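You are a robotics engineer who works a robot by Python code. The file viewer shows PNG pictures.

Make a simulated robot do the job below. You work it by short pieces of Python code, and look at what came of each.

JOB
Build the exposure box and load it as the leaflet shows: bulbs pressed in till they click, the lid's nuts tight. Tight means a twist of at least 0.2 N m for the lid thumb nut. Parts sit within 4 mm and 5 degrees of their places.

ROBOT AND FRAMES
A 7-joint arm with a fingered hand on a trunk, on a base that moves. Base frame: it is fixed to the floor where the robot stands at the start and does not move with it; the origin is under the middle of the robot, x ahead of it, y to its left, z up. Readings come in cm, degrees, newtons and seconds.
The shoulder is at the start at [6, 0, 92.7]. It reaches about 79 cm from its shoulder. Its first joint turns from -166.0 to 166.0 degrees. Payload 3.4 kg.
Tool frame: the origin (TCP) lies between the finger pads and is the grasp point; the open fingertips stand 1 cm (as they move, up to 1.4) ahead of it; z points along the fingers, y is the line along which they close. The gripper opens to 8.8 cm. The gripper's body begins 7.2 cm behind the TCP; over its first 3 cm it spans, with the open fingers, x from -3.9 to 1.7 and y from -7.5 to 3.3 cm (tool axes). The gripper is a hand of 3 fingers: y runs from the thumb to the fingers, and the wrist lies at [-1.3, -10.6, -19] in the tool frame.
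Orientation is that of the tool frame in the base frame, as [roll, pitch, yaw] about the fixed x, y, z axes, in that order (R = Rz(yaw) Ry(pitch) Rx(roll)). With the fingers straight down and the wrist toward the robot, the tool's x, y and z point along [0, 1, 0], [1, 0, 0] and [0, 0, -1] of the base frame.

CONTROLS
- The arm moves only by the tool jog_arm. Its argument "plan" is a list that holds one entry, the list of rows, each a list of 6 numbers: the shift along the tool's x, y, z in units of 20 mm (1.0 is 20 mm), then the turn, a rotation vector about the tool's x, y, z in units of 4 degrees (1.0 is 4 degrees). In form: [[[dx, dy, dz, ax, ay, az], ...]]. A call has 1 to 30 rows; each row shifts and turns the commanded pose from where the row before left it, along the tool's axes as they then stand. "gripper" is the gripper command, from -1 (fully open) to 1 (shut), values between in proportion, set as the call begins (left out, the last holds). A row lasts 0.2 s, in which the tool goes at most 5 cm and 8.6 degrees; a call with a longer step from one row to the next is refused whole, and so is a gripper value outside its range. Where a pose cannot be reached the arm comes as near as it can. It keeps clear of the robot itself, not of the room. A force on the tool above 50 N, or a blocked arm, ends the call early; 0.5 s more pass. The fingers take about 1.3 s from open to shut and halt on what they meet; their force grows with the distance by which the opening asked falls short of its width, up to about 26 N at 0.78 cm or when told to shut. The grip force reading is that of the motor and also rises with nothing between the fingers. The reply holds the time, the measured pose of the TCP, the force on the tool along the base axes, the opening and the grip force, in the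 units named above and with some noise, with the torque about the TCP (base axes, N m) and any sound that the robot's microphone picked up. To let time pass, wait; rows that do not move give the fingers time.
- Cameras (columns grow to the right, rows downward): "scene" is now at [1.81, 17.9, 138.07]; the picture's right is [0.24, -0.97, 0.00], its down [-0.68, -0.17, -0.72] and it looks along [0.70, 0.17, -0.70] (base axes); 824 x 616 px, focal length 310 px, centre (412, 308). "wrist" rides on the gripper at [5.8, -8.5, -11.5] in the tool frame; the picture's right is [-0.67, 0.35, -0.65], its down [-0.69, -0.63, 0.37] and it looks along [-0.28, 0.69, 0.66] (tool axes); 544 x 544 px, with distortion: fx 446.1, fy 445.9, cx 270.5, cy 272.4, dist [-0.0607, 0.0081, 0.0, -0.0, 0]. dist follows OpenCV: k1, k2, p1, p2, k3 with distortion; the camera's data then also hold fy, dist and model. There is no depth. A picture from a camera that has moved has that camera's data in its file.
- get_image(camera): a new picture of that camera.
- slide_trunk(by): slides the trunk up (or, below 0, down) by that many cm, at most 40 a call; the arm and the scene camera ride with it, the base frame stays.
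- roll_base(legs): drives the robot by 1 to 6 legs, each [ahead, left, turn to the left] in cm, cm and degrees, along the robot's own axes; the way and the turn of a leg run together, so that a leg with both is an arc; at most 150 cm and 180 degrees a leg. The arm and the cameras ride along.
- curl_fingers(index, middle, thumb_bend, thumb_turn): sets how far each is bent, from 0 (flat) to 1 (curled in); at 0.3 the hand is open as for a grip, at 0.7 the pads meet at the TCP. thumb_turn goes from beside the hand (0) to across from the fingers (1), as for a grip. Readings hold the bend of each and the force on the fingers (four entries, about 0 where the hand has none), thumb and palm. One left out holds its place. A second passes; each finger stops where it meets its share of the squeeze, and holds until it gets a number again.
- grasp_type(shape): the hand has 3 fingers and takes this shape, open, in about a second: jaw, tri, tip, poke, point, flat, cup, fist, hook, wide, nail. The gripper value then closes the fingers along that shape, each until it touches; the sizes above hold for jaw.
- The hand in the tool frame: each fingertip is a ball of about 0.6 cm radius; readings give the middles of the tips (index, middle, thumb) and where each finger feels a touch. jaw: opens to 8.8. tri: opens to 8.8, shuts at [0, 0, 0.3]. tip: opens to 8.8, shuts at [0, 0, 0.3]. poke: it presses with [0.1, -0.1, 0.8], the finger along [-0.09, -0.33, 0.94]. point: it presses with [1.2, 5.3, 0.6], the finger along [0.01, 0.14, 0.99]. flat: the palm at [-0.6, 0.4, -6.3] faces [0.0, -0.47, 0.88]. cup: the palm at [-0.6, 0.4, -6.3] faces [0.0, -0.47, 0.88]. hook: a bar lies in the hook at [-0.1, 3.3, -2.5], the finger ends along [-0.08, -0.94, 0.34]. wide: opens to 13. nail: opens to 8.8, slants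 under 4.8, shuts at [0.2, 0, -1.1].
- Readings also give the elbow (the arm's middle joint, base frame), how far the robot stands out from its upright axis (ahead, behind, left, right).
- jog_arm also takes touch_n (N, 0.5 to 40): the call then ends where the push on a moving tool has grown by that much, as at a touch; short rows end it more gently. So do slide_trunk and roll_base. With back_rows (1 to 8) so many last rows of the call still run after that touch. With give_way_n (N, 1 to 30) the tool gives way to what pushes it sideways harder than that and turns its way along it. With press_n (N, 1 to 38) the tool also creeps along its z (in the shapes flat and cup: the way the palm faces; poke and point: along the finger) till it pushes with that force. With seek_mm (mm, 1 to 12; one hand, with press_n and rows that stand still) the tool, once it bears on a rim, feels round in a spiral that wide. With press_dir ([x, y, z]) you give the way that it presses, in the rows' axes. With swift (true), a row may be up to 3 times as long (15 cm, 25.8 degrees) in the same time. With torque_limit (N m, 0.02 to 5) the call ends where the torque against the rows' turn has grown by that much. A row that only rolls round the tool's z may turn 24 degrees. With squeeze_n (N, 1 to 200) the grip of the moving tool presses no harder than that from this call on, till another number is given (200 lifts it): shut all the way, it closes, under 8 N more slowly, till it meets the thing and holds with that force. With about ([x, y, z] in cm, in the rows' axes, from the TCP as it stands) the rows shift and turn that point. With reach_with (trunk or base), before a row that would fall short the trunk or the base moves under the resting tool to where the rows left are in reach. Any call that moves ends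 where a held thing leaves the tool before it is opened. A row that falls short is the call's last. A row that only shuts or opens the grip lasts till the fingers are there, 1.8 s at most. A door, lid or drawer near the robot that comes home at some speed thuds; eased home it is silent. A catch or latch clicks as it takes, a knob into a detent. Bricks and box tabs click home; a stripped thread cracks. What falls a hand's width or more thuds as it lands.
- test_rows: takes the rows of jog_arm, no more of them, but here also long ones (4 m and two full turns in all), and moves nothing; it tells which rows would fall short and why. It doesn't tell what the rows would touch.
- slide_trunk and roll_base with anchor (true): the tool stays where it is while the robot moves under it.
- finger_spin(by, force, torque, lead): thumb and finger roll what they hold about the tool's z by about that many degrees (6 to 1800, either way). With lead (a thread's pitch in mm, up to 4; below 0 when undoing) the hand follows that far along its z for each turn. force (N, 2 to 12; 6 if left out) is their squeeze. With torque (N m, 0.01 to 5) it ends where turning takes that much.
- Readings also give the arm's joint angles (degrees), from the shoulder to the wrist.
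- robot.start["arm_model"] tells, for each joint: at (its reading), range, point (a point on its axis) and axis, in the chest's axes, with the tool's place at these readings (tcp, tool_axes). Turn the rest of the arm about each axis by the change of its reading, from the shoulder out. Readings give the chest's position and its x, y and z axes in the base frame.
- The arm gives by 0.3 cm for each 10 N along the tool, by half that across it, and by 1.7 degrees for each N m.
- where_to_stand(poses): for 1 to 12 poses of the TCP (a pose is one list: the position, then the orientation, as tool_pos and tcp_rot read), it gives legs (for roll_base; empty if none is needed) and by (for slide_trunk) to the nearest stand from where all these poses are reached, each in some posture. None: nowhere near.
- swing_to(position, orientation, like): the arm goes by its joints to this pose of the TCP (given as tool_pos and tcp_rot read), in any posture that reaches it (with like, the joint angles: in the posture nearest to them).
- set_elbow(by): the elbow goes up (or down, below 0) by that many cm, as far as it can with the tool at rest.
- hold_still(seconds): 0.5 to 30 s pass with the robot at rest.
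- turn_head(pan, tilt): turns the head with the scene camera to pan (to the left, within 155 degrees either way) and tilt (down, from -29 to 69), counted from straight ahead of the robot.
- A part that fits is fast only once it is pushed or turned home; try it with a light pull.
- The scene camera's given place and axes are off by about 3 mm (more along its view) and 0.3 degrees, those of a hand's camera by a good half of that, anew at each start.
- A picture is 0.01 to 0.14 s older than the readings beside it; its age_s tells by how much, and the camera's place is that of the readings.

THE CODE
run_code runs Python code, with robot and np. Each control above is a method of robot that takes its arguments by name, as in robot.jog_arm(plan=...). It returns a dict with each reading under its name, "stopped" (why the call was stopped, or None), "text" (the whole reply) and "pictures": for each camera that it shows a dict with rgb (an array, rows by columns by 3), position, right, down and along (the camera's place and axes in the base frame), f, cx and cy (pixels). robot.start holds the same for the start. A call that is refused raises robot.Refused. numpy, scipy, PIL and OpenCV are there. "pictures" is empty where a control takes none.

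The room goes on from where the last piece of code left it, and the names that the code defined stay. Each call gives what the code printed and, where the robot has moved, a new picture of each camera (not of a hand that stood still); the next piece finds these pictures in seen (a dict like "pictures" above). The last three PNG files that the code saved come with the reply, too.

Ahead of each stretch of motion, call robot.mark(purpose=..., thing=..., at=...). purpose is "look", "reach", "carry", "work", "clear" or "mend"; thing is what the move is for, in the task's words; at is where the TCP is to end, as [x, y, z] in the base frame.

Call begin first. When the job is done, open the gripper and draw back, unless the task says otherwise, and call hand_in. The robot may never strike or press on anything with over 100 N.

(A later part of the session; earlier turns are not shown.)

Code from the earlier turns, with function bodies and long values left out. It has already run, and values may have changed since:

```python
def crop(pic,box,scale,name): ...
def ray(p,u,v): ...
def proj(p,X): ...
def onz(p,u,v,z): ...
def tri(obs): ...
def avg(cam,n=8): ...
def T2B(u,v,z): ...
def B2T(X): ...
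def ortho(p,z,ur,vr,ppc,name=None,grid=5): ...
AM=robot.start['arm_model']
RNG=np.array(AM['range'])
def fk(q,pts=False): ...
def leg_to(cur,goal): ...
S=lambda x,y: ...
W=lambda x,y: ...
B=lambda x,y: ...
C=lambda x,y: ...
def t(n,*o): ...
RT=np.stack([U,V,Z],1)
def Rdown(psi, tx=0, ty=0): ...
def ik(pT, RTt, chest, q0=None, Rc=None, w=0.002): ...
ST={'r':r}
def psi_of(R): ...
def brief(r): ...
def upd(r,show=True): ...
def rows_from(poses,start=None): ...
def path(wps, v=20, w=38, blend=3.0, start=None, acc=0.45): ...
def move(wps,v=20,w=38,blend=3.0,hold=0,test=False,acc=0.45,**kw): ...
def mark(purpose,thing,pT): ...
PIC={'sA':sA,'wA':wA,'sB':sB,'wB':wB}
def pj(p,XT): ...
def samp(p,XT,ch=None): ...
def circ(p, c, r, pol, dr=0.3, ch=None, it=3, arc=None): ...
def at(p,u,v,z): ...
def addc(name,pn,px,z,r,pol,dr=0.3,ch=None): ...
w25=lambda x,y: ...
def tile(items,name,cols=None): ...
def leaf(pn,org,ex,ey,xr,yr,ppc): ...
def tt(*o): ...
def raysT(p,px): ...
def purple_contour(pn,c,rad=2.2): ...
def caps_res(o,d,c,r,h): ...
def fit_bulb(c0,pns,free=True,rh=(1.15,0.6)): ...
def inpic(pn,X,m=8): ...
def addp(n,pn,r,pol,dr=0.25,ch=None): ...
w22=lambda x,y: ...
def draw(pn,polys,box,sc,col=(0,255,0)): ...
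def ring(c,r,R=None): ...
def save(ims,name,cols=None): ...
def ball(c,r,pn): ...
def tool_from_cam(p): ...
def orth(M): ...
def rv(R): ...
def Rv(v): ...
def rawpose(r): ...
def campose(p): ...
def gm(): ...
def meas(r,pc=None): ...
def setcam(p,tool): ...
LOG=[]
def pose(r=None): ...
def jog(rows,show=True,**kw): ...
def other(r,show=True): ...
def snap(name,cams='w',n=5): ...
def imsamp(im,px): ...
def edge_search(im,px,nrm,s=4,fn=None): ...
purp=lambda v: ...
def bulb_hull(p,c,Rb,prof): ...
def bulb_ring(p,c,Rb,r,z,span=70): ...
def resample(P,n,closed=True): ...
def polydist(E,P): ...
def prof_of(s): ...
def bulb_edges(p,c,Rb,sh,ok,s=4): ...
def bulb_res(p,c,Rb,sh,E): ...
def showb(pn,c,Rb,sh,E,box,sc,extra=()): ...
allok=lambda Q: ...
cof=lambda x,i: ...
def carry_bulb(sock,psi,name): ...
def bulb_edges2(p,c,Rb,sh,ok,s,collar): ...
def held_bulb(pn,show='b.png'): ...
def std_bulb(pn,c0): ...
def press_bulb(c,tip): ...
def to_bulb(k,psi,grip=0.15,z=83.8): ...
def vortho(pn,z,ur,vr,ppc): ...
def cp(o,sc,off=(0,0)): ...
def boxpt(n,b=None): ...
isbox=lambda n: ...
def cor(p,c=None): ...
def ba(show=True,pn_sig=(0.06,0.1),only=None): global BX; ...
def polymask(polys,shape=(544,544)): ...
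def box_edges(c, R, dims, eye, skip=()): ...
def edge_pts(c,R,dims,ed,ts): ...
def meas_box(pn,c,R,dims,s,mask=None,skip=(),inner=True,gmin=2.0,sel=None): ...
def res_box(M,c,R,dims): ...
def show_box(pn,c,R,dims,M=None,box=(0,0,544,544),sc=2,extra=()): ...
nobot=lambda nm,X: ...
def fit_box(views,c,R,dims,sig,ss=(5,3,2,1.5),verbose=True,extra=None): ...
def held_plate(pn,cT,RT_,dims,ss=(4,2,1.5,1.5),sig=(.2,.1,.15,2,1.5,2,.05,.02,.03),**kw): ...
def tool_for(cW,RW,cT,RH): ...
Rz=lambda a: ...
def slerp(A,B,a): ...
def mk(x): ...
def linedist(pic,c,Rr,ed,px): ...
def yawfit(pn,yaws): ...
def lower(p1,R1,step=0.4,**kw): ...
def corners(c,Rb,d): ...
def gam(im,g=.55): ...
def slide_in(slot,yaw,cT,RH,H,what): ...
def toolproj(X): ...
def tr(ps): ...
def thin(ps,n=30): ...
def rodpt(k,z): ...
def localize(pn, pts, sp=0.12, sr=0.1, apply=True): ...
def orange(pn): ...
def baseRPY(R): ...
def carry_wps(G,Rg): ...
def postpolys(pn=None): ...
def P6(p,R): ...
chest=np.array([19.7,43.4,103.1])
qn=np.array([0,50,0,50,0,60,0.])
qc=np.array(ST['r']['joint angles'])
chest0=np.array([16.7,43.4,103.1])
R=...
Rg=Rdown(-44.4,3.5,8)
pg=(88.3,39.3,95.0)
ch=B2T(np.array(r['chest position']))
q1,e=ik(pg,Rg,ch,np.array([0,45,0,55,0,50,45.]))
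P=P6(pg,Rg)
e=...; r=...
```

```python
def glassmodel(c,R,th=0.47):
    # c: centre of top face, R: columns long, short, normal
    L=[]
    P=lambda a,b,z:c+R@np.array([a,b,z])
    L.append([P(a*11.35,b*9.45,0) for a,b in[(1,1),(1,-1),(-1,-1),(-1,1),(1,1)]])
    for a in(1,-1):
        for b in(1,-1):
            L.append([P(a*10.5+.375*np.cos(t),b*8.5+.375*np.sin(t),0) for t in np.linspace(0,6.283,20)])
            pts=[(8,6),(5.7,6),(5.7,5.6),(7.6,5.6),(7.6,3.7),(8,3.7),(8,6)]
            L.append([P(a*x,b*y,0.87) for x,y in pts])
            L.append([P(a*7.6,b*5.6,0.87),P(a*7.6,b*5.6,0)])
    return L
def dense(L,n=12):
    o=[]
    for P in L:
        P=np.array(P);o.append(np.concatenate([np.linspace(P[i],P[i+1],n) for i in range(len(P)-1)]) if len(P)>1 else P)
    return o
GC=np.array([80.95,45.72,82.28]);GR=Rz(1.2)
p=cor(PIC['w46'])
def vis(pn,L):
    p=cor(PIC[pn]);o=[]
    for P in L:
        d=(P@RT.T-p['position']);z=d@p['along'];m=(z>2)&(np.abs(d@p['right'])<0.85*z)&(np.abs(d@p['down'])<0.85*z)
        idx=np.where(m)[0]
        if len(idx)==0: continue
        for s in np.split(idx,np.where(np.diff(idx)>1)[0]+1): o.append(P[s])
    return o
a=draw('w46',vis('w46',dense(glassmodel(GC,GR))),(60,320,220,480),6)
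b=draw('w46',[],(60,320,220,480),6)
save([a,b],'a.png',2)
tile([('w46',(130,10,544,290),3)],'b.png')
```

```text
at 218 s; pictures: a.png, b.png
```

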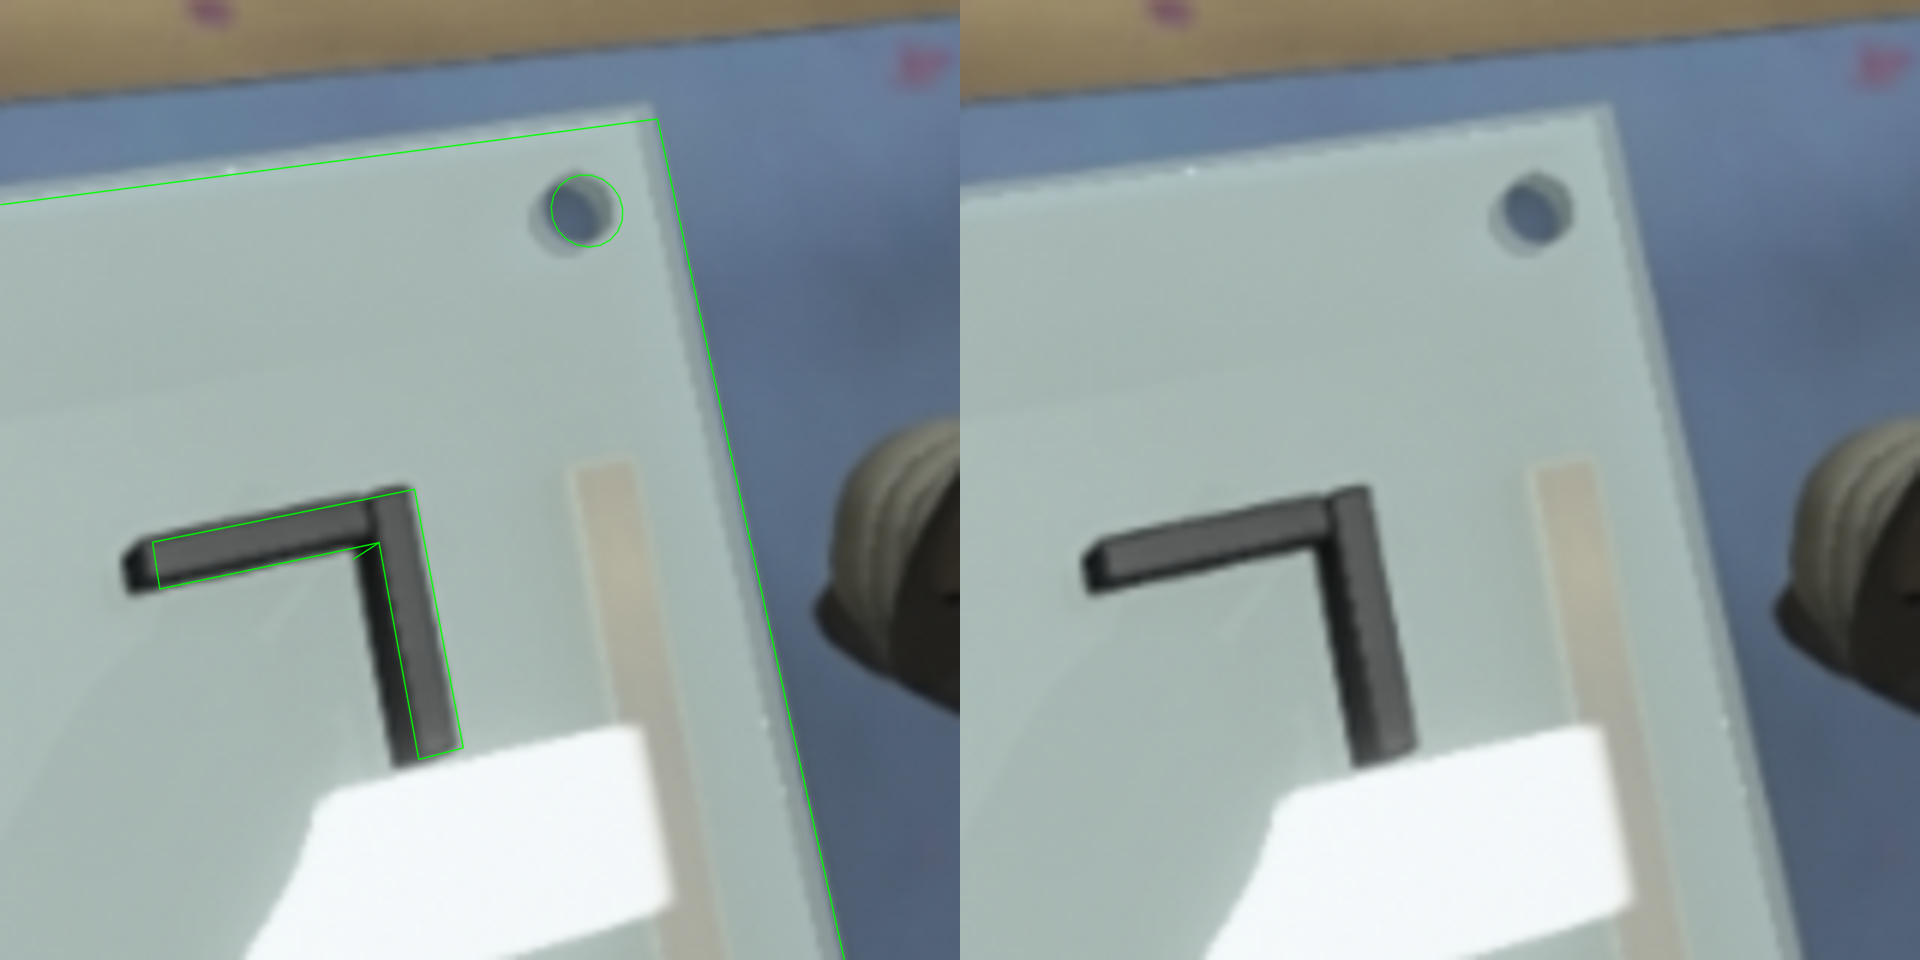

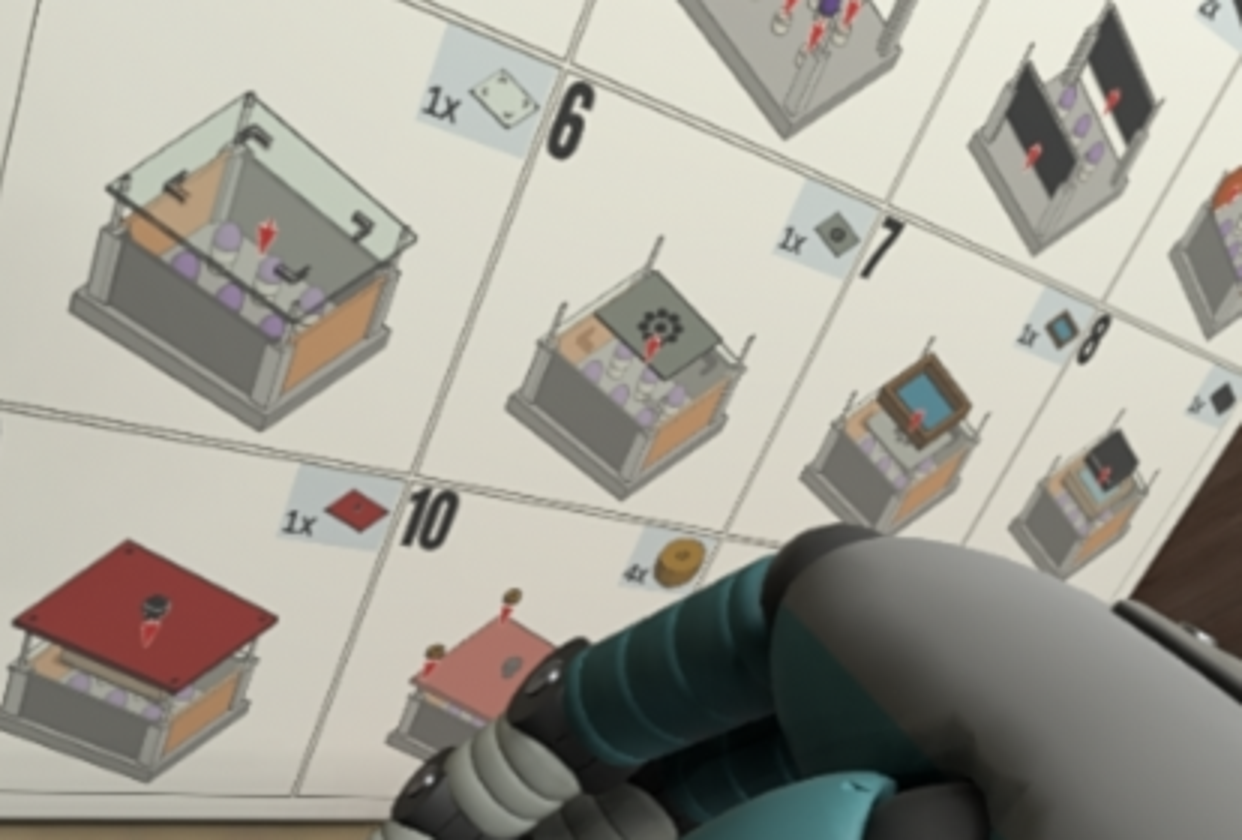

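```python
seenw=[]
for r in LOG:
    if 'fingertips' in r:
        seenw.append((r.get('grip_width'),r.get('gripper_force'),r.get('shape'),np.array(r['fingertips']).ravel(),r.get('bend')))
last=-9
for w,g,s,f,b in sorted(seenw,key=lambda x:x[0]):
    if w-last>0.12: print(w,g,s,f,b);last=w
print(robot.start['text'][:1500])
p=cor(PIC['w46'])
for nm,px,z in [('corner',(60+652/6-.5,320+103/6-.5),82.28),('hole',(60+579/6-.5,320+208/6-.5),82.28),('gin',(60+379/6-.5,320+541/6-.5),83.2),('gout',(60+411/6-.5,320+486/6-.5),83.2),('ginb',(60+353/6-.5,320+552/6-.5),82.28)]:
    X=at(p,*px,z);print(nm,X,GR.T@(X-GC))
```

```text
0.0 7.6 jaw [ 0.48  0.48  0.45 -0.9   0.54  0.29 -0.07 -0.81  0.31] [0.67, 0.7, 0.7, 1.0]
0.14 7.9 jaw [ 0.48  0.58  0.39 -0.78  0.54  0.39  0.04 -0.79  0.22] [0.7, 0.7, 0.69, 1.0]
0.33 6.9 jaw [ 0.38  0.54  0.28 -0.97  0.39  0.33  0.11 -0.91  0.2 ] [0.7, 0.71, 0.67, 1.0]
1.73 10.7 jaw [ 0.49  1.2   0.36 -1.01  1.63  0.37  0.03 -1.61  0.16] [0.65, 0.61, 0.62, 1.0]
1.85 14.5 jaw [ 0.53  1.36  0.33 -0.98  1.4   0.29  0.02 -1.64  0.28] [0.62, 0.63, 0.6, 1.0]
1.99 14.4 jaw [ 0.54  1.45  0.37 -0.87  1.41  0.36 -0.03 -1.69  0.22] [0.63, 0.63, 0.6, 1.0]
2.14 10.8 jaw [ 0.64  1.48  0.27 -0.94  1.51  0.3   0.07 -1.83  0.2 ] [0.63, 0.62, 0.59, 1.0]
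2.52 0.0 jaw [ 0.54  1.97  0.27 -0.94  1.88  0.36  0.   -1.99  0.27] [0.58, 0.58, 0.59, 1.0]
2.95 0.1 jaw [ 0.51  2.12  0.46 -0.96  2.07  0.34  0.05 -2.22  0.27] [0.56, 0.57, 0.58, 1.0]
3.61 0.1 jaw [ 0.42  2.39  0.39 -0.96  2.38  0.27  0.03 -2.5   0.23] [0.53, 0.53, 0.52, 1.0]
3.73 0.0 jaw [ 0.55  2.49  0.33 -0.93  2.5   0.26 -0.08 -2.42  0.08] [0.52, 0.53, 0.52, 1.0]
4.06 0.0 jaw [ 0.5   2.66  0.31 -0.97  2.66  0.32  0.01 -2.77  0.22] [0.52, 0.51, 0.5, 1.0]
time: 0.0
tool_pos: [9.75, 39.34, 112.08]
tcp_rot: [179.9, 0.1, 90.0]
contact_force: [0.5, 0.2, 0.6]
ft_torque: [0.03, 0.02, -0.01]
grip_width: 8.76
gripper_force: 0.1
shape: jaw
bend: [0.3, 0.3, 0.3, 0.97]
finger forces: [0.0, 0.0, 0.0, 0.0, 0.0, 0.0]
fingertips: [[0.52, 4.83, 0.2], [-0.9, 5.0, 0.27], [0.05, -5.0, 0.12]]
joint angles: [-90.0, 17.1, 15.1, 52.0, -44.9, 114.5, 86.5]
elbow: [5.04, 10.59, 116.6]
trunk travel left (down, up): [-40.0, 19.0]
robot x, y, heading: [-0.3, 0.01, 0.2]
stands out: [24.5, 24.5, 47.0, 23.6]
chest position: [-0.12, 0.15, 92.62]
chest axes: [[1.0, 0.0, 0.001], [0.0, 1.0, -0.0012], [-0.001, 0.0012, 1.0]]
head pan, tilt: [13.7, 44.3]
corner [92.67 36.53 82.28] [11.53 -9.43  0.  ]
hole [91.66 37.52 82.28] [10.54 -8.42  0.  ]
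gin [88.67 40.29 83.2 ] [ 7.61 -5.59  0.92]
gout [89.1  39.93 83.2 ] [ 8.03 -5.96  0.92]
ginb [88.73 40.27 82.28] [ 7.67 -5.61  0.  ]
at 218 s; pictures: none, as the robot has not moved
```

```python
Rg=Rdown(-41.7,3.1,8)
midL=np.array([9.32,-7.27,0.37])
pG=GC+GR@midL-Rg@np.array([-0.1,0,0.25]);print(pG)
mark('reach','glass plate',pG)
r=move([(pG+[0,0,4],Rg),(pG+[0,0,1.5],Rg)],v=14,gripper=-0.43)
print(r['fingertips'])
snap('47','ws')
def tips(r=None):
    r=r or ST['r'];p,R=pose();return [p+R@np.array(f) for f in r['fingertips']]
for t in tips(): print(GR.T@(t-GC))
a=draw('w47',vis('w47',dense(glassmodel(GC,GR)))+[[t] for t in tips()],(100,200,380,500),3.5)
save([a],'a.png')
```

```text
[90.47 38.69 82.91]
t=219.6 p=[90.62 38.74 84.29] psi=-41.5 z=[0.054, 0.131, -0.99] F=[-0.1 -1.2  0.3] T=[ 0.01 -0.   -0.02] w=6.39 gf=0.0 ff=[0.0, 0.0, 0.0, 0.0, 0.0, 0.0] q=[-4, 66, -12, 45, -11, 40, 52]  
   joints allow a turn about the tool's z of: [10.0, -70.0]
   est [90.56 38.64 84.36] psi -41.66 innov [ 0.16 -0.09 -0.1 ] [-0.36 -0.33 -0.13]
[[0.51, 3.67, 0.41], [-1.03, 3.81, 0.37], [0.03, -3.83, 0.39]]
[12.51 -9.35  1.56]
[ 11.57 -10.56   1.38]
[ 6.7  -4.61  1.89]
at 220 s; pictures: scene, wrist, a.png
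```

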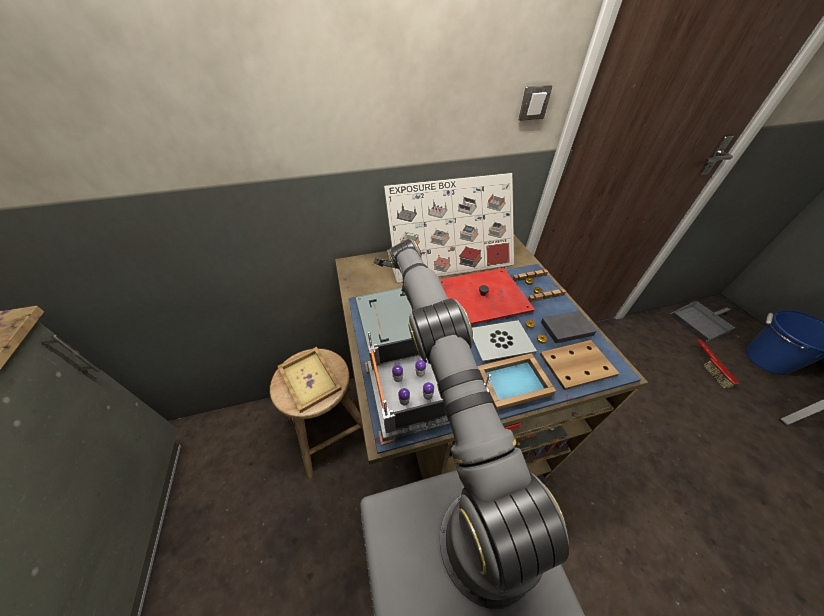

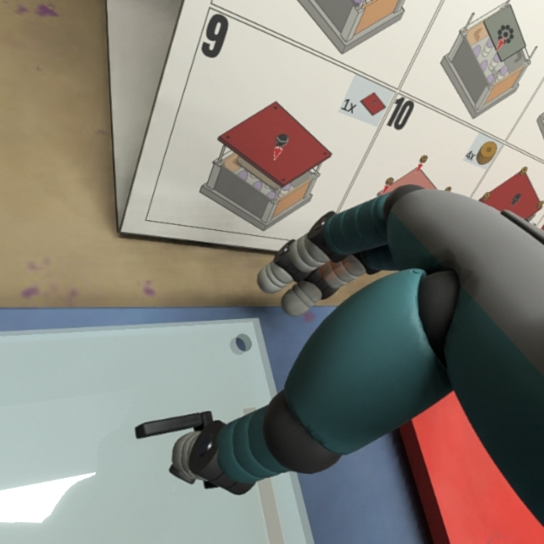

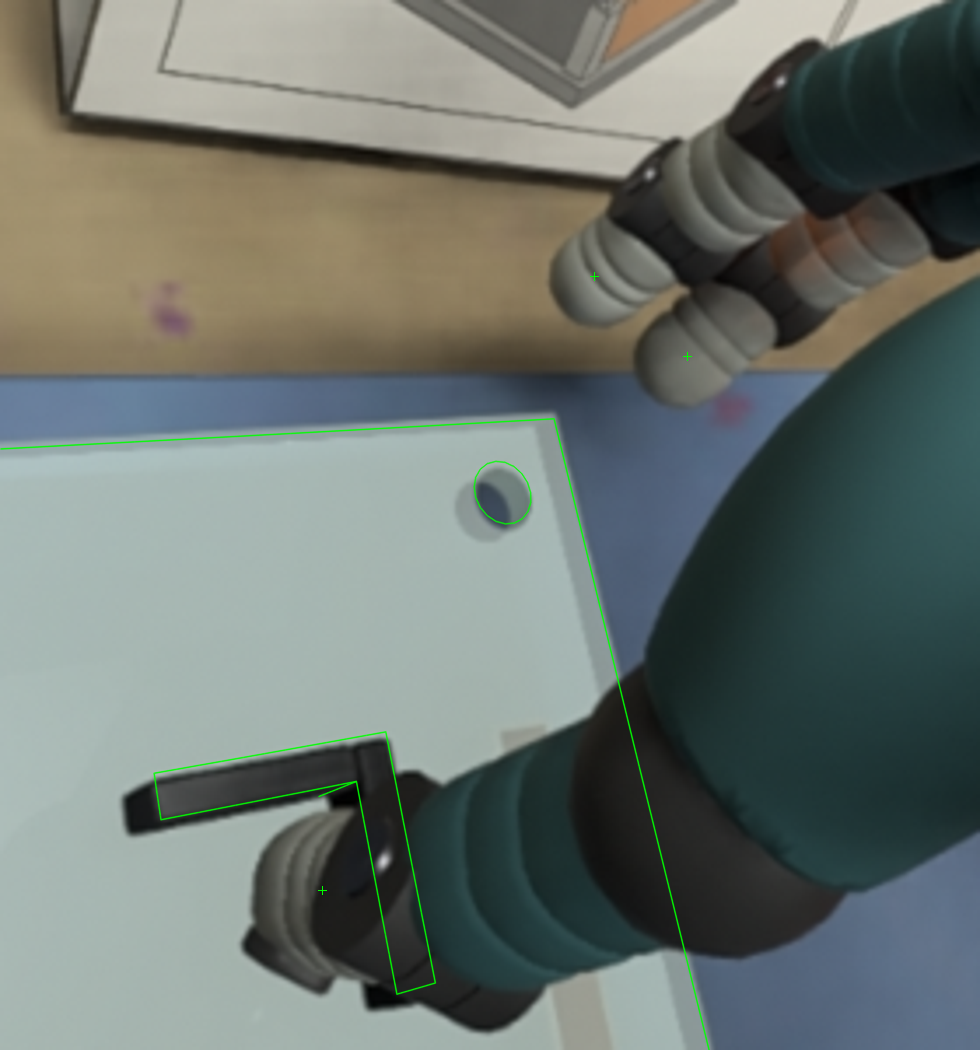

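```python
r=move([(pG+[0,0,0.9],Rg),(pG+[0,0,-0.25],Rg)],v=1.6,touch_n=2.0,acc=0.2)
print(r['text'])
snap('48','w')
for t in tips(): print(GR.T@(t-GC))
a=draw('w48',vis('w48',dense(glassmodel(GC,GR)))+[[t] for t in tips()],(100,200,380,500),3.5)
save([a],'a.png')
```

```text
t=221.6 p=[90.51 38.78 83.01] psi=-41.6 z=[0.055, 0.14, -0.989] F=[-0.3 -0.3  0.3] T=[-0.03  0.04 -0.01] w=6.38 gf=0.1 ff=[0.1, 0.0, 0.1, 0.0, 0.0, 0.0] q=[-4, 66, -12, 46, -11, 38, 53] 
   STOP: stopped in row 7: the force on the tool changed by as much as was asked; the commanded pose now lies on the row's line, as far along as the tool got 
   joints allow a turn about the tool's z of: [10.0, -70.0] | stopped in row 7: the force on the tool changed by as much as was asked; the commanded pose now lies on the row's line, as far along as the tool got
   est [90.52 38.7  82.98] psi -41.61 innov [0.04 0.02 0.32] [-0.08  0.12 -0.1 ]
time: 221.6
tool_pos: [77.28, 61.02, 83.01]
tcp_rot: [-177.0, -8.1, 63.1]
contact_force: [-0.2, -0.4, 0.3]
ft_torque: [-0.04, 0.03, -0.01]
grip_width: 6.38
gripper_force: 0.1
shape: jaw
bend: [0.41, 0.41, 0.41, 0.99]
finger forces: [0.1, 0.0, 0.1, 0.0, 0.0, 0.0]
fingertips: [[0.51, 3.67, 0.41], [-1.03, 3.81, 0.37], [0.03, -3.83, 0.39]]
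joint angles: [-4.0, 66.3, -11.9, 46.1, -10.7, 38.3, 52.8]
elbow: [37.49, 55.83, 110.52]
joints allow a turn about the tool's z of: [10.0, -70.0]
trunk travel left (down, up): [-50.4, 8.6]
robot x, y, heading: [7.09, 47.1, 14.7]
stands out: [75.5, 26.7, 28.0, 27.4]
chest position: [7.51, 47.09, 103.11]
chest axes: [[0.967, 0.2549, -0.0002], [-0.2549, 0.967, -0.0005], [0.0001, 0.0006, 1.0]]
head pan, tilt: [-15.0, 46.0]
stopped in row 7: the force on the tool changed by as much as was asked; the commanded pose now lies on the row's line, as far along as the tool got
[12.48 -9.28  0.18]
[ 11.53 -10.49  -0.01]
[ 6.66 -4.54  0.52]
at 222 s; pictures: scene, wrist, a.png
```

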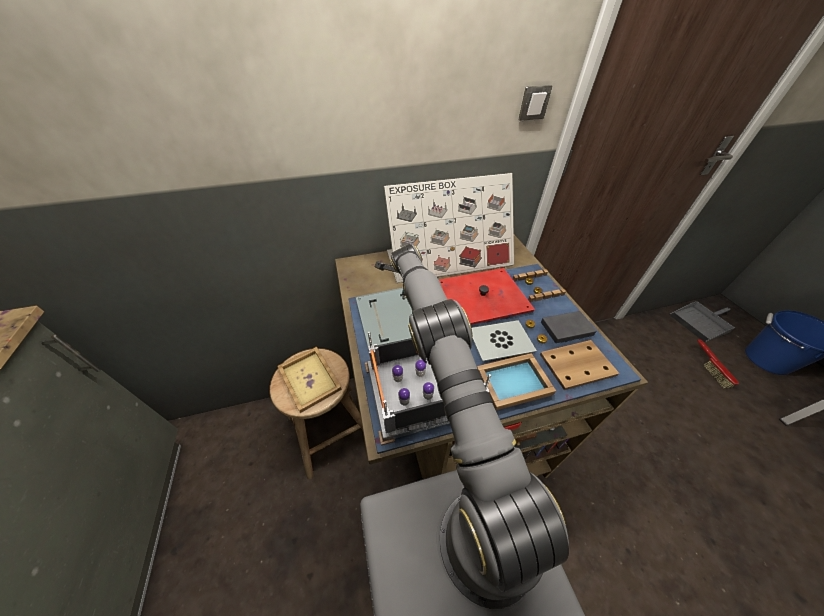

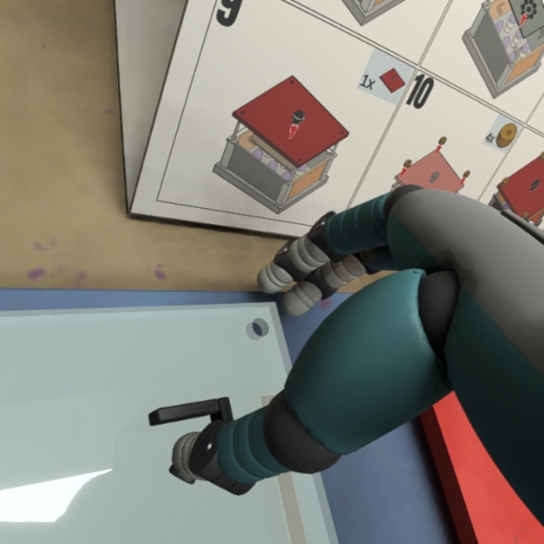

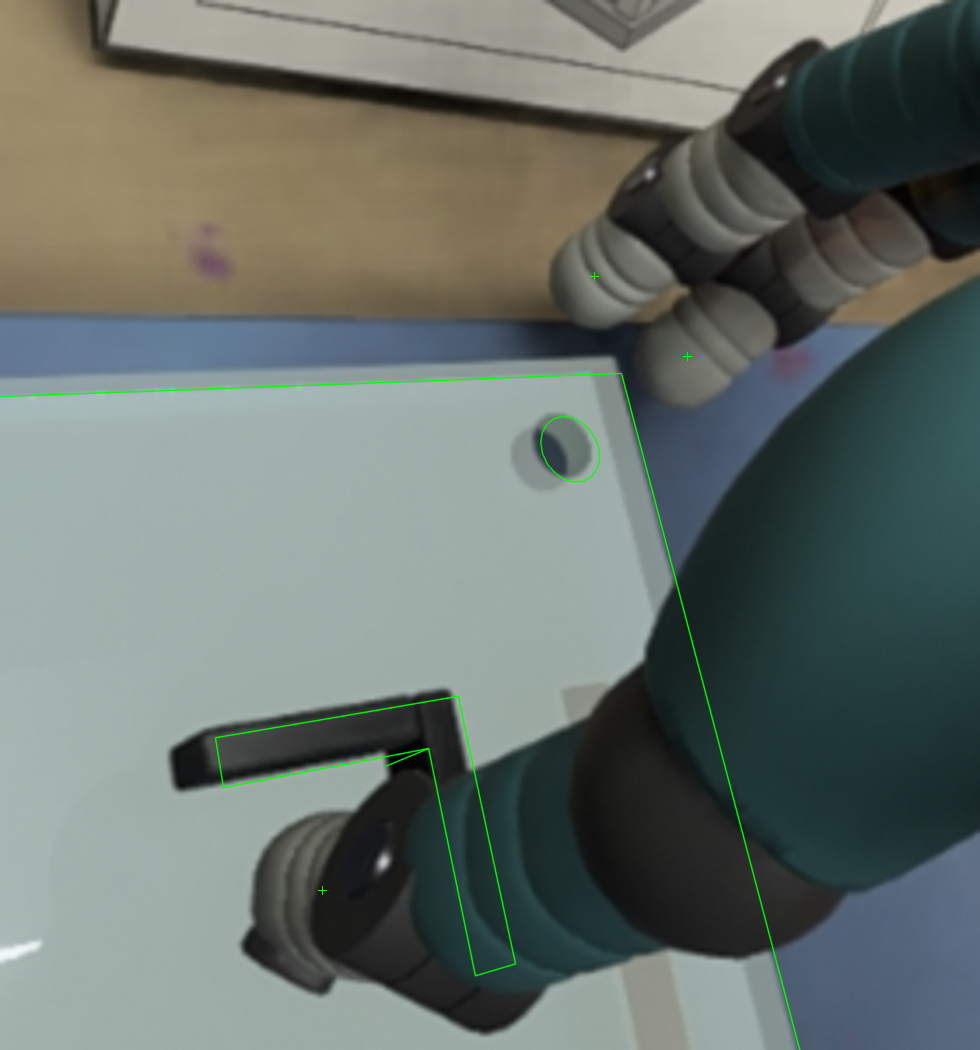

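```python
mark('work','glass plate',pG)
r=jog([[0.]*6]*4,gripper=1,squeeze_n=20)
print(r['text'])
snap('49','w')
for t in tips(): print(GR.T@(t-GC))
a=draw('w49',vis('w49',dense(glassmodel(GC,GR)))+[[t] for t in tips()],(100,200,380,500),3.5)
save([a],'a.png')
```

```text
t=223.5 p=[90.48 38.62 83.19] psi=-41.5 z=[0.059, 0.136, -0.989] F=[ 1.  -0.3  2.5] T=[-0.08 -0.12  0.01] w=4.59 gf=13.9 ff=[4.6, 0.0, 0.1, 0.1, 1.7, 0.1] q=[-4, 66, -12, 46, -11, 38, 53]  
   mean force: [0.68, -0.27, 1.25] | touch: [[0.32, 2.29, 0.93], -, [0.08, -2.97, 0.21]] | joints allow a turn about the tool's z of: [10.0, -70.0]
   est [90.52 38.66 83.12] psi -41.58 innov [ 0.01 -0.08  0.26] [-0.24  0.04 -0.09]
time: 223.5
tool_pos: [77.29, 60.86, 83.19]
tcp_rot: [-177.3, -8.1, 63.2]
contact_force: [1.0, 0.0, 2.5]
mean force: [0.68, -0.27, 1.25]
ft_torque: [-0.04, -0.14, 0.01]
grip_width: 4.59
gripper_force: 13.9
shape: jaw
bend: [0.55, 0.47, 0.46, 0.99]
finger forces: [4.6, 0.0, 0.1, 0.1, 1.7, 0.1]
fingertips: [[0.55, 2.15, 0.39], [-0.91, 3.08, 0.46], [0.01, -3.41, 0.27]]
touch: [[0.32, 2.29, 0.93], -, [0.08, -2.97, 0.21]]
joint angles: [-4.1, 66.1, -12.1, 46.3, -10.8, 38.1, 53.0]
elbow: [37.27, 56.1, 110.6]
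joints allow a turn about the tool's z of: [10.0, -70.0]
trunk travel left (down, up): [-50.4, 8.6]
robot x, y, heading: [7.09, 47.09, 14.7]
stands out: [75.2, 26.7, 28.0, 27.4]
chest position: [7.51, 47.08, 103.12]
chest axes: [[0.967, 0.2549, -0.0001], [-0.2549, 0.967, -0.0004], [0.0, 0.0005, 1.0]]
head pan, tilt: [-15.0, 46.0]
[11.39 -8.26  0.42]
[11.09 -9.94  0.1 ]
[ 6.94 -4.9   0.74]
at 223 s; pictures: scene, wrist, a.png
```

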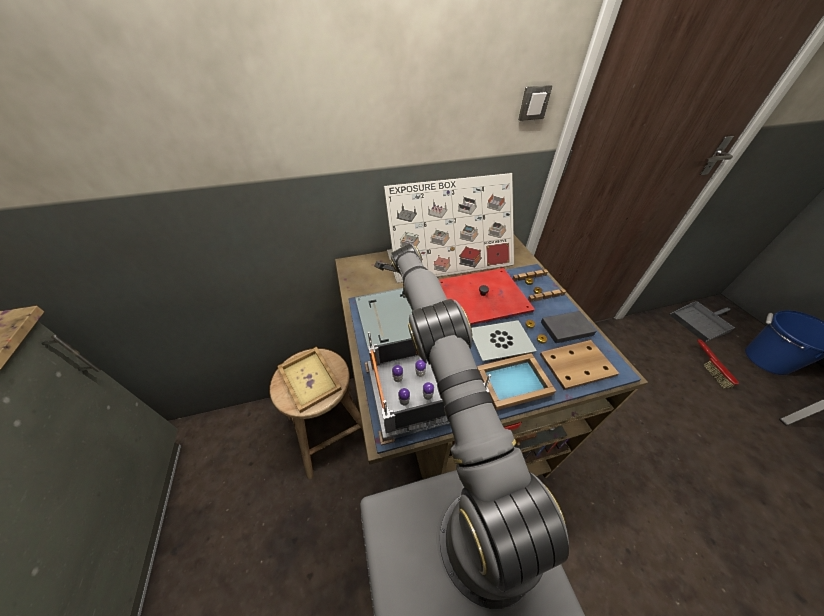

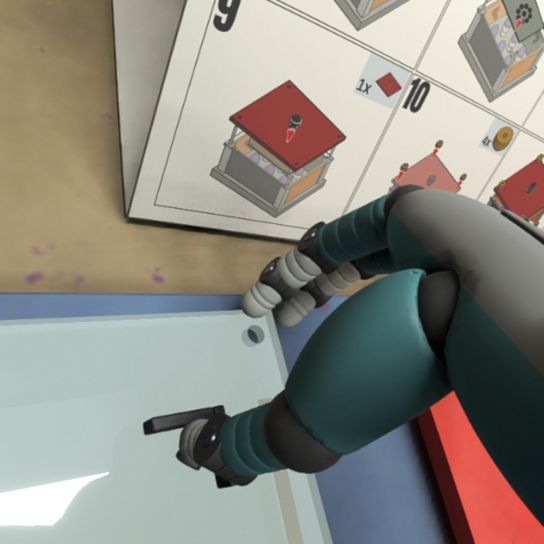

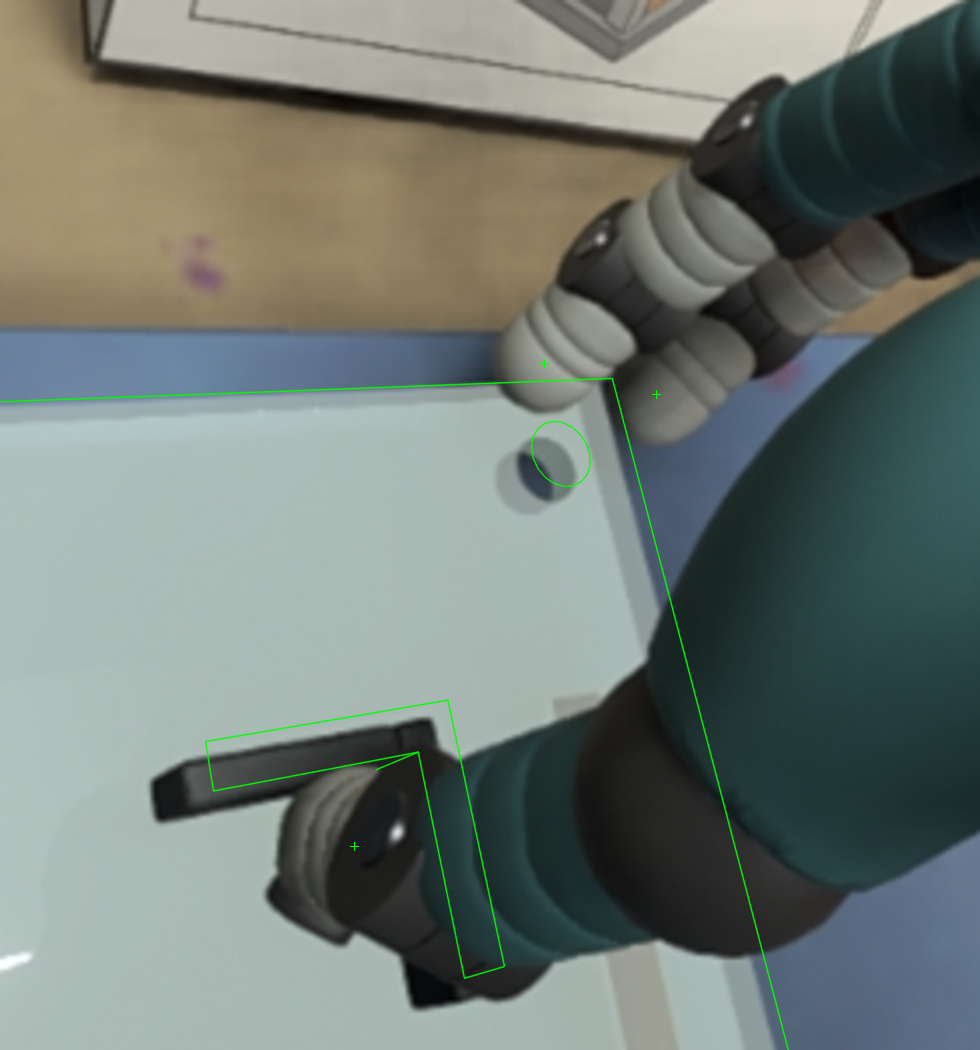

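```python
ch=B2T(np.array(ST['r']['chest position']));qc=np.array(ST['r']['joint angles'])
for tx,ty in [(3.1,8),(6.7,8),(6.7,9.5),(6.7,6),(7,4)]:
    R2=Rdown(-41.7,tx,ty);p2=np.array([90.35,38.8,82.72])
    q,e=ik(p2,R2,ch,qc);P=fk(q,True)[2];print(tx,ty,q.round(0),round(e,2),np.linalg.norm(P[5]-P[1]).round(2),tr([(p2,R2)]))
a=draw('w49',[],(200,280,340,370),9)
b=draw('w48',[],(200,280,340,370),9)
save([b,a],'a.png',1)
```

```text
3.1 8 [ -4.  66. -12.  48. -11.  38.  54.] 0.0 55.03 every row is in reach
6.7 8 [-2. 69. -9. 41. -9. 44. 50.] 0.0 55.95 every row is in reach
6.7 9.5 [-1. 68. -9. 43. -8. 41. 50.] 0.0 55.64 every row is in reach
6.7 6 [ -2.  71. -10.  37.  -9.  47.  50.] 0.0 56.38 every row is in reach
7 4 [ -2.  74. -10.  31. -10.  51.  49.] 0.0 56.89 every row is in reach
at 223 s; pictures: scene, wrist, a.png
```

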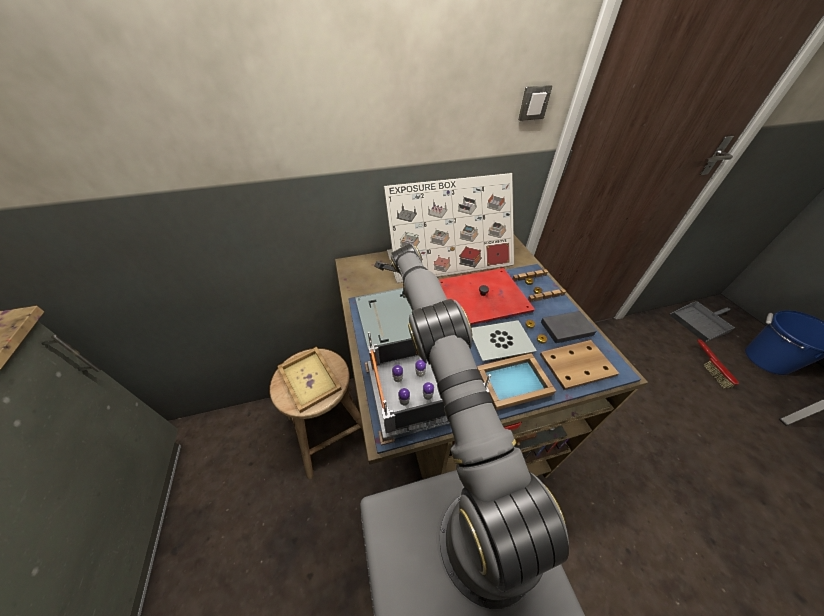

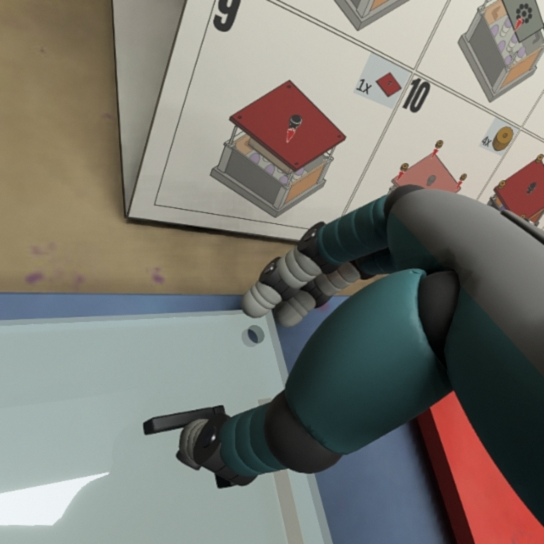

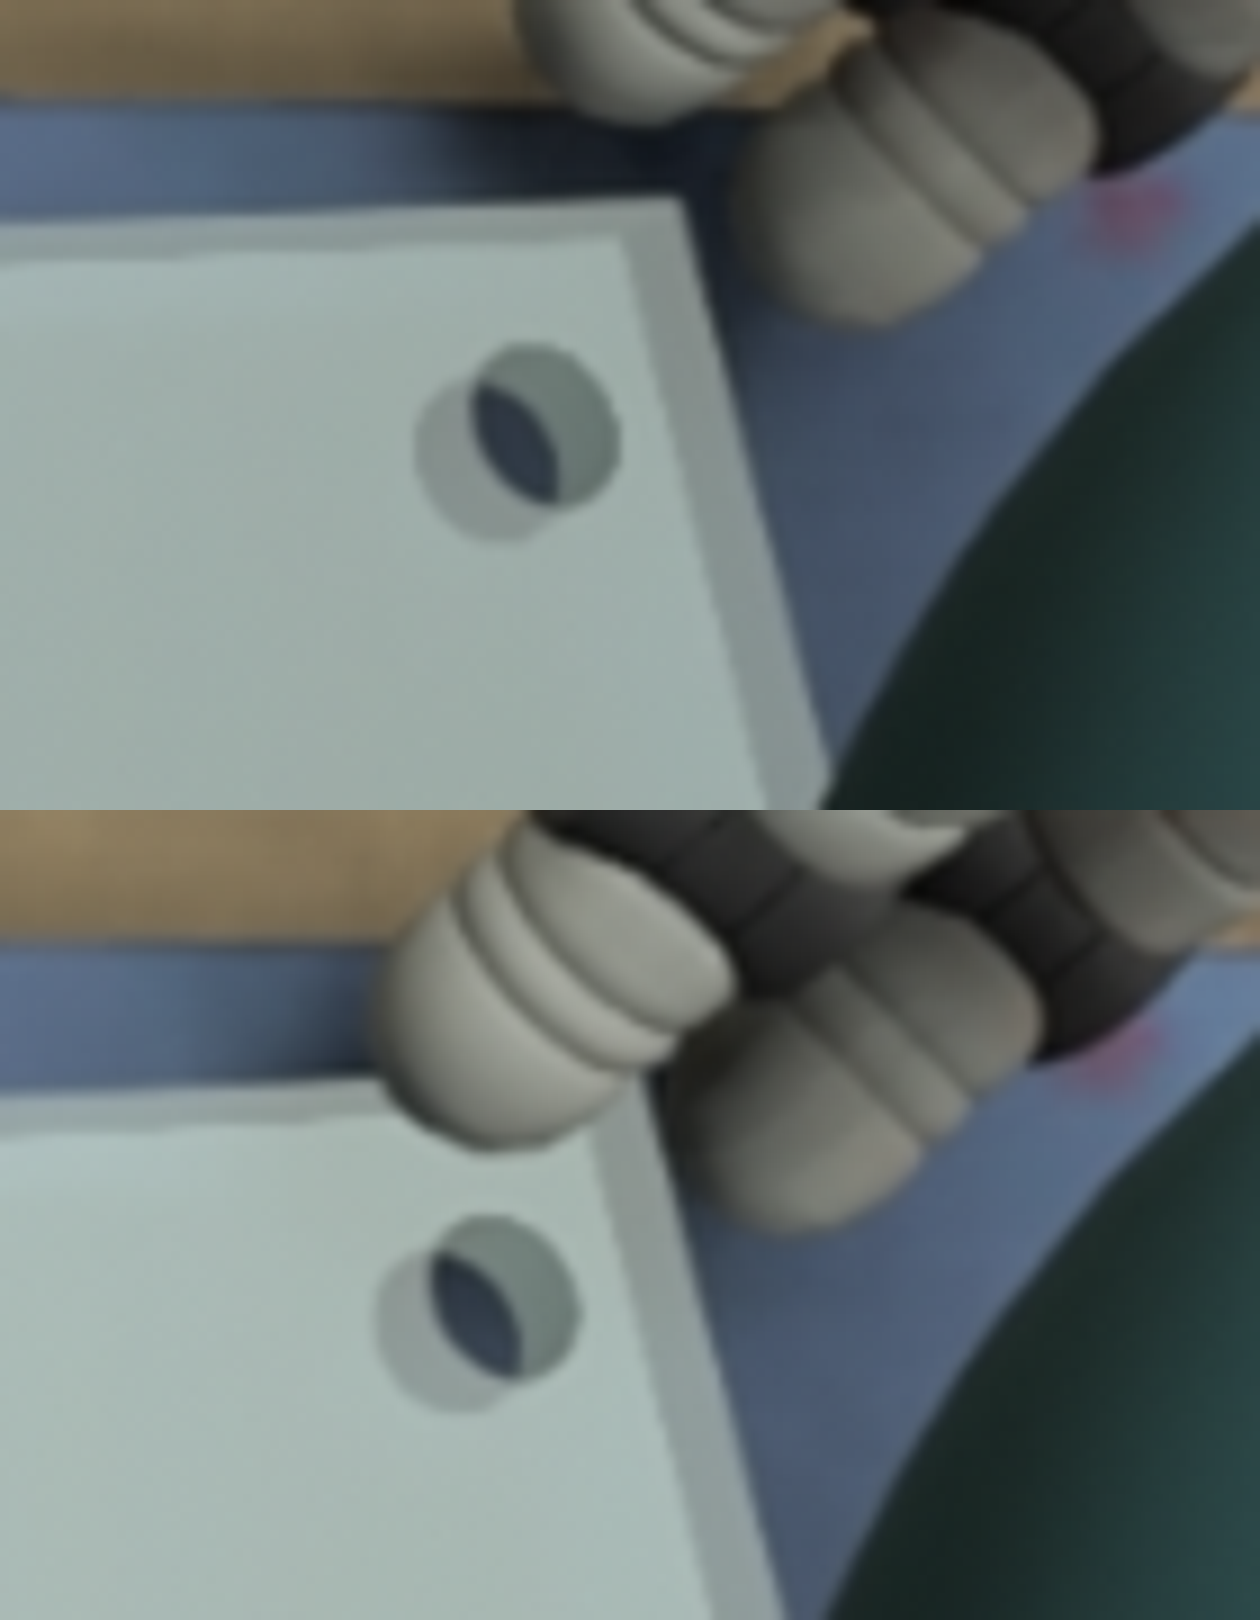

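```python
p=cor(PIC['w49'])
for z in (82.1,82.28):
    X=at(p,200+505/9-.5,280+(1297-810)/9-.5,z);X0=at(cor(PIC['w48']),200+546/9-.5,280+425/9-.5,z);print(z,GR.T@(X-GC),GR.T@(X0-GC))
Rg=Rdown(-41.7,6.5,6)
pG=np.array([90.36,38.76,82.76])
mark('mend','glass plate',pG)
p0,R0=pose()
r=jog([[0.]*6]*2+rows_from(path([(pG,Rg)],v=1.5,w=6,acc=0.2))+[[0.]*6],gripper=-0.43)
print(r['fingertips'])
snap('50','w')
for t in tips(): print(GR.T@(t-GC))
a=draw('w50',vis('w50',dense(glassmodel(GC,GR)))+[[t] for t in tips()],(100,200,380,500),3.5)
save([a],'a.png')
```

```text
82.1 [10.39 -8.39 -0.18] [10.6  -8.53 -0.18]
82.28 [10.34 -8.26  0.  ] [10.55 -8.41  0.  ]
t=226.4 p=[90.25 38.81 82.63] psi=-41.8 z=[-0.016, 0.148, -0.989] F=[1.3 0.2 1.9] T=[0.05 0.05 0.  ] w=6.39 gf=0.0 ff=[0.1, 0.0, 0.0, 0.0, 1.2, 0.1] q=[-2, 71, -10, 37, -10, 47, 50]  
   touch: [-, -, [-0.36, -4.09, 0.83]] | joints allow a turn about the tool's z of: [0.0, -60.0]
   est [90.32 38.79 82.74] psi -41.72 innov [-0.12  0.09 -0.06] [-0.18 -0.22  0.05]
[[0.52, 3.7, 0.29], [-0.83, 3.64, 0.46], [-0.01, -3.81, 0.24]]
[12.27 -9.21 -0.19]
[ 11.29 -10.11  -0.49]
[ 6.44 -4.51  0.65]
at 226 s; pictures: scene, wrist, a.png
```

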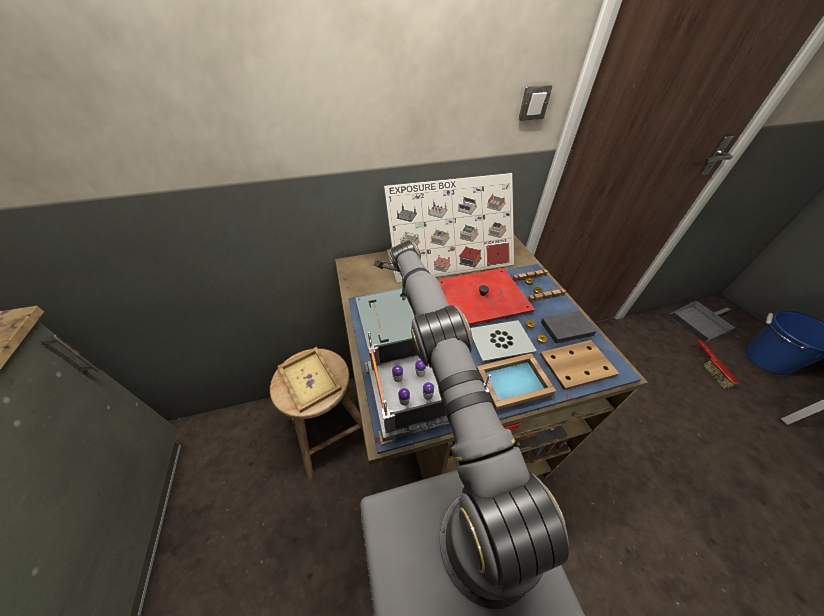

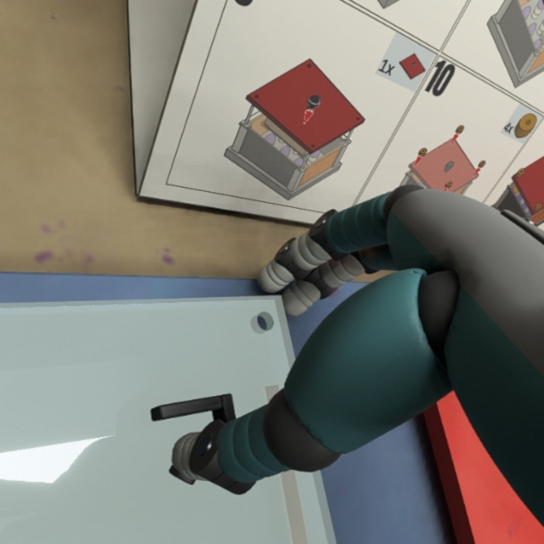

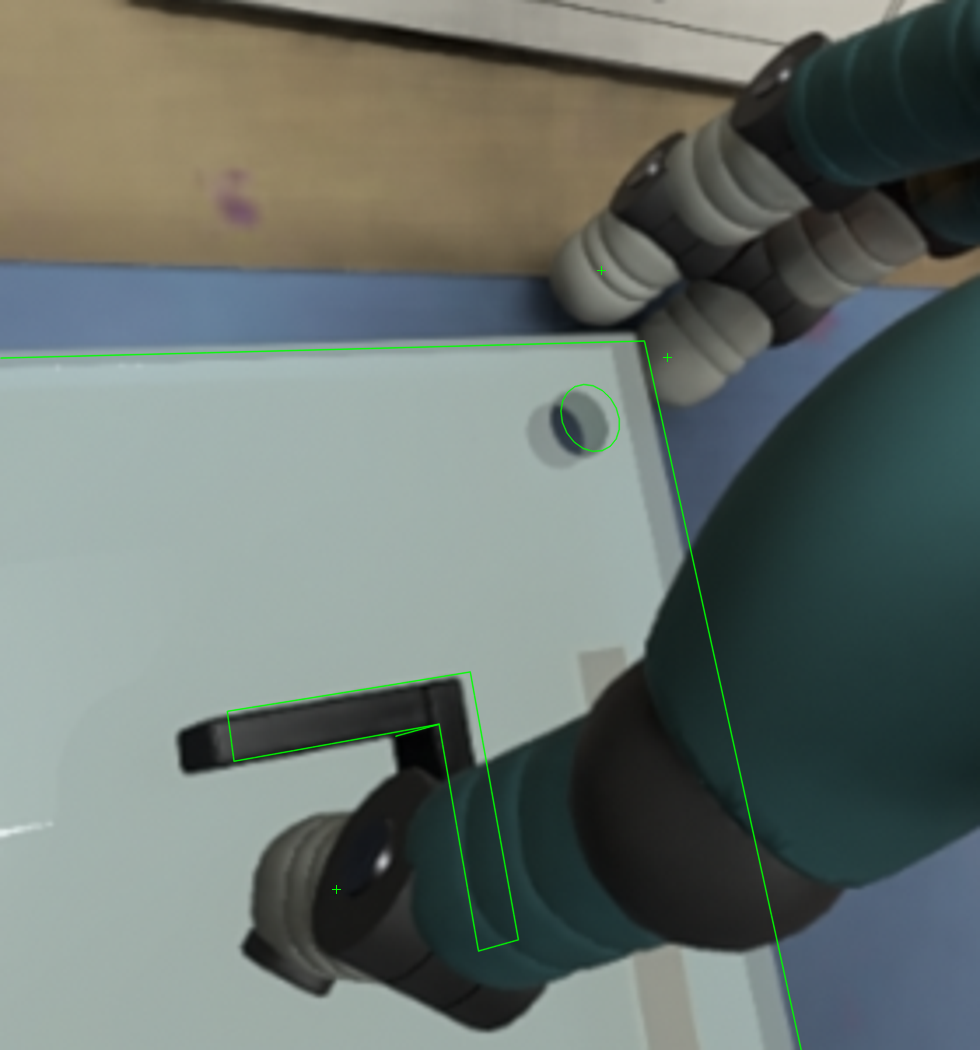

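```python
r=jog([[0.]*6]*6,gripper=1,squeeze_n=20)
print(r['text'])
snap('51','w')
for t in tips(): print(GR.T@(t-GC))
a=draw('w51',vis('w51',dense(glassmodel(GC,GR)))+[[t] for t in tips()],(100,200,380,500),3.5)
save([a],'a.png')
```

```text
t=228.5 p=[90.29 38.84 82.91] psi=-41.6 z=[-0.021, 0.153, -0.988] F=[1.7 0.4 4. ] T=[0.13 0.15 0.06] w=4.65 gf=20.5 ff=[8.9, 3.9, 0.1, 0.1, 17.0, 0.1] q=[-2, 71, -10, 36, -10, 48, 50]  
   mean force: [0.14, 0.36, 2.94] | touch: [[0.38, 2.82, 0.4], [-0.65, 2.77, 0.36], [-0.24, -2.72, 0.56]] | joints allow a turn about the tool's z of: [0.0, -60.0]
   est [90.31 38.81 82.78] psi -41.72 innov [-0.03  0.06  0.17] [ 0.29 -0.14  0.03]
time: 228.5
tool_pos: [77.05, 61.02, 82.91]
tcp_rot: [-173.2, -5.7, 62.8]
contact_force: [1.5, 0.8, 4.0]
mean force: [0.14, 0.36, 2.94]
ft_torque: [0.09, 0.18, 0.06]
grip_width: 4.65
gripper_force: 20.5
shape: jaw
bend: [0.48, 0.49, 0.5, 1.0]
finger forces: [8.9, 3.9, 0.1, 0.1, 17.0, 0.1]
fingertips: [[0.58, 3.0, 0.24], [-0.96, 2.96, 0.37], [0.02, -2.88, 0.19]]
touch: [[0.38, 2.82, 0.4], [-0.65, 2.77, 0.36], [-0.24, -2.72, 0.56]]
joint angles: [-2.1, 71.2, -9.9, 35.6, -9.5, 47.6, 49.6]
elbow: [37.95, 55.74, 108.39]
joints allow a turn about the tool's z of: [0.0, -60.0]
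trunk travel left (down, up): [-50.4, 8.6]
robot x, y, heading: [7.09, 47.1, 14.7]
stands out: [75.3, 26.7, 28.0, 27.4]
chest position: [7.48, 47.1, 103.13]
chest axes: [[0.967, 0.2549, 0.0001], [-0.2549, 0.967, -0.0006], [-0.0003, 0.0006, 1.0]]
head pan, tilt: [-15.0, 46.0]
[11.79 -8.68 -0.01]
[10.7  -9.74 -0.29]
[ 7.13 -5.11  0.65]
at 228 s; pictures: scene, wrist, a.png
```

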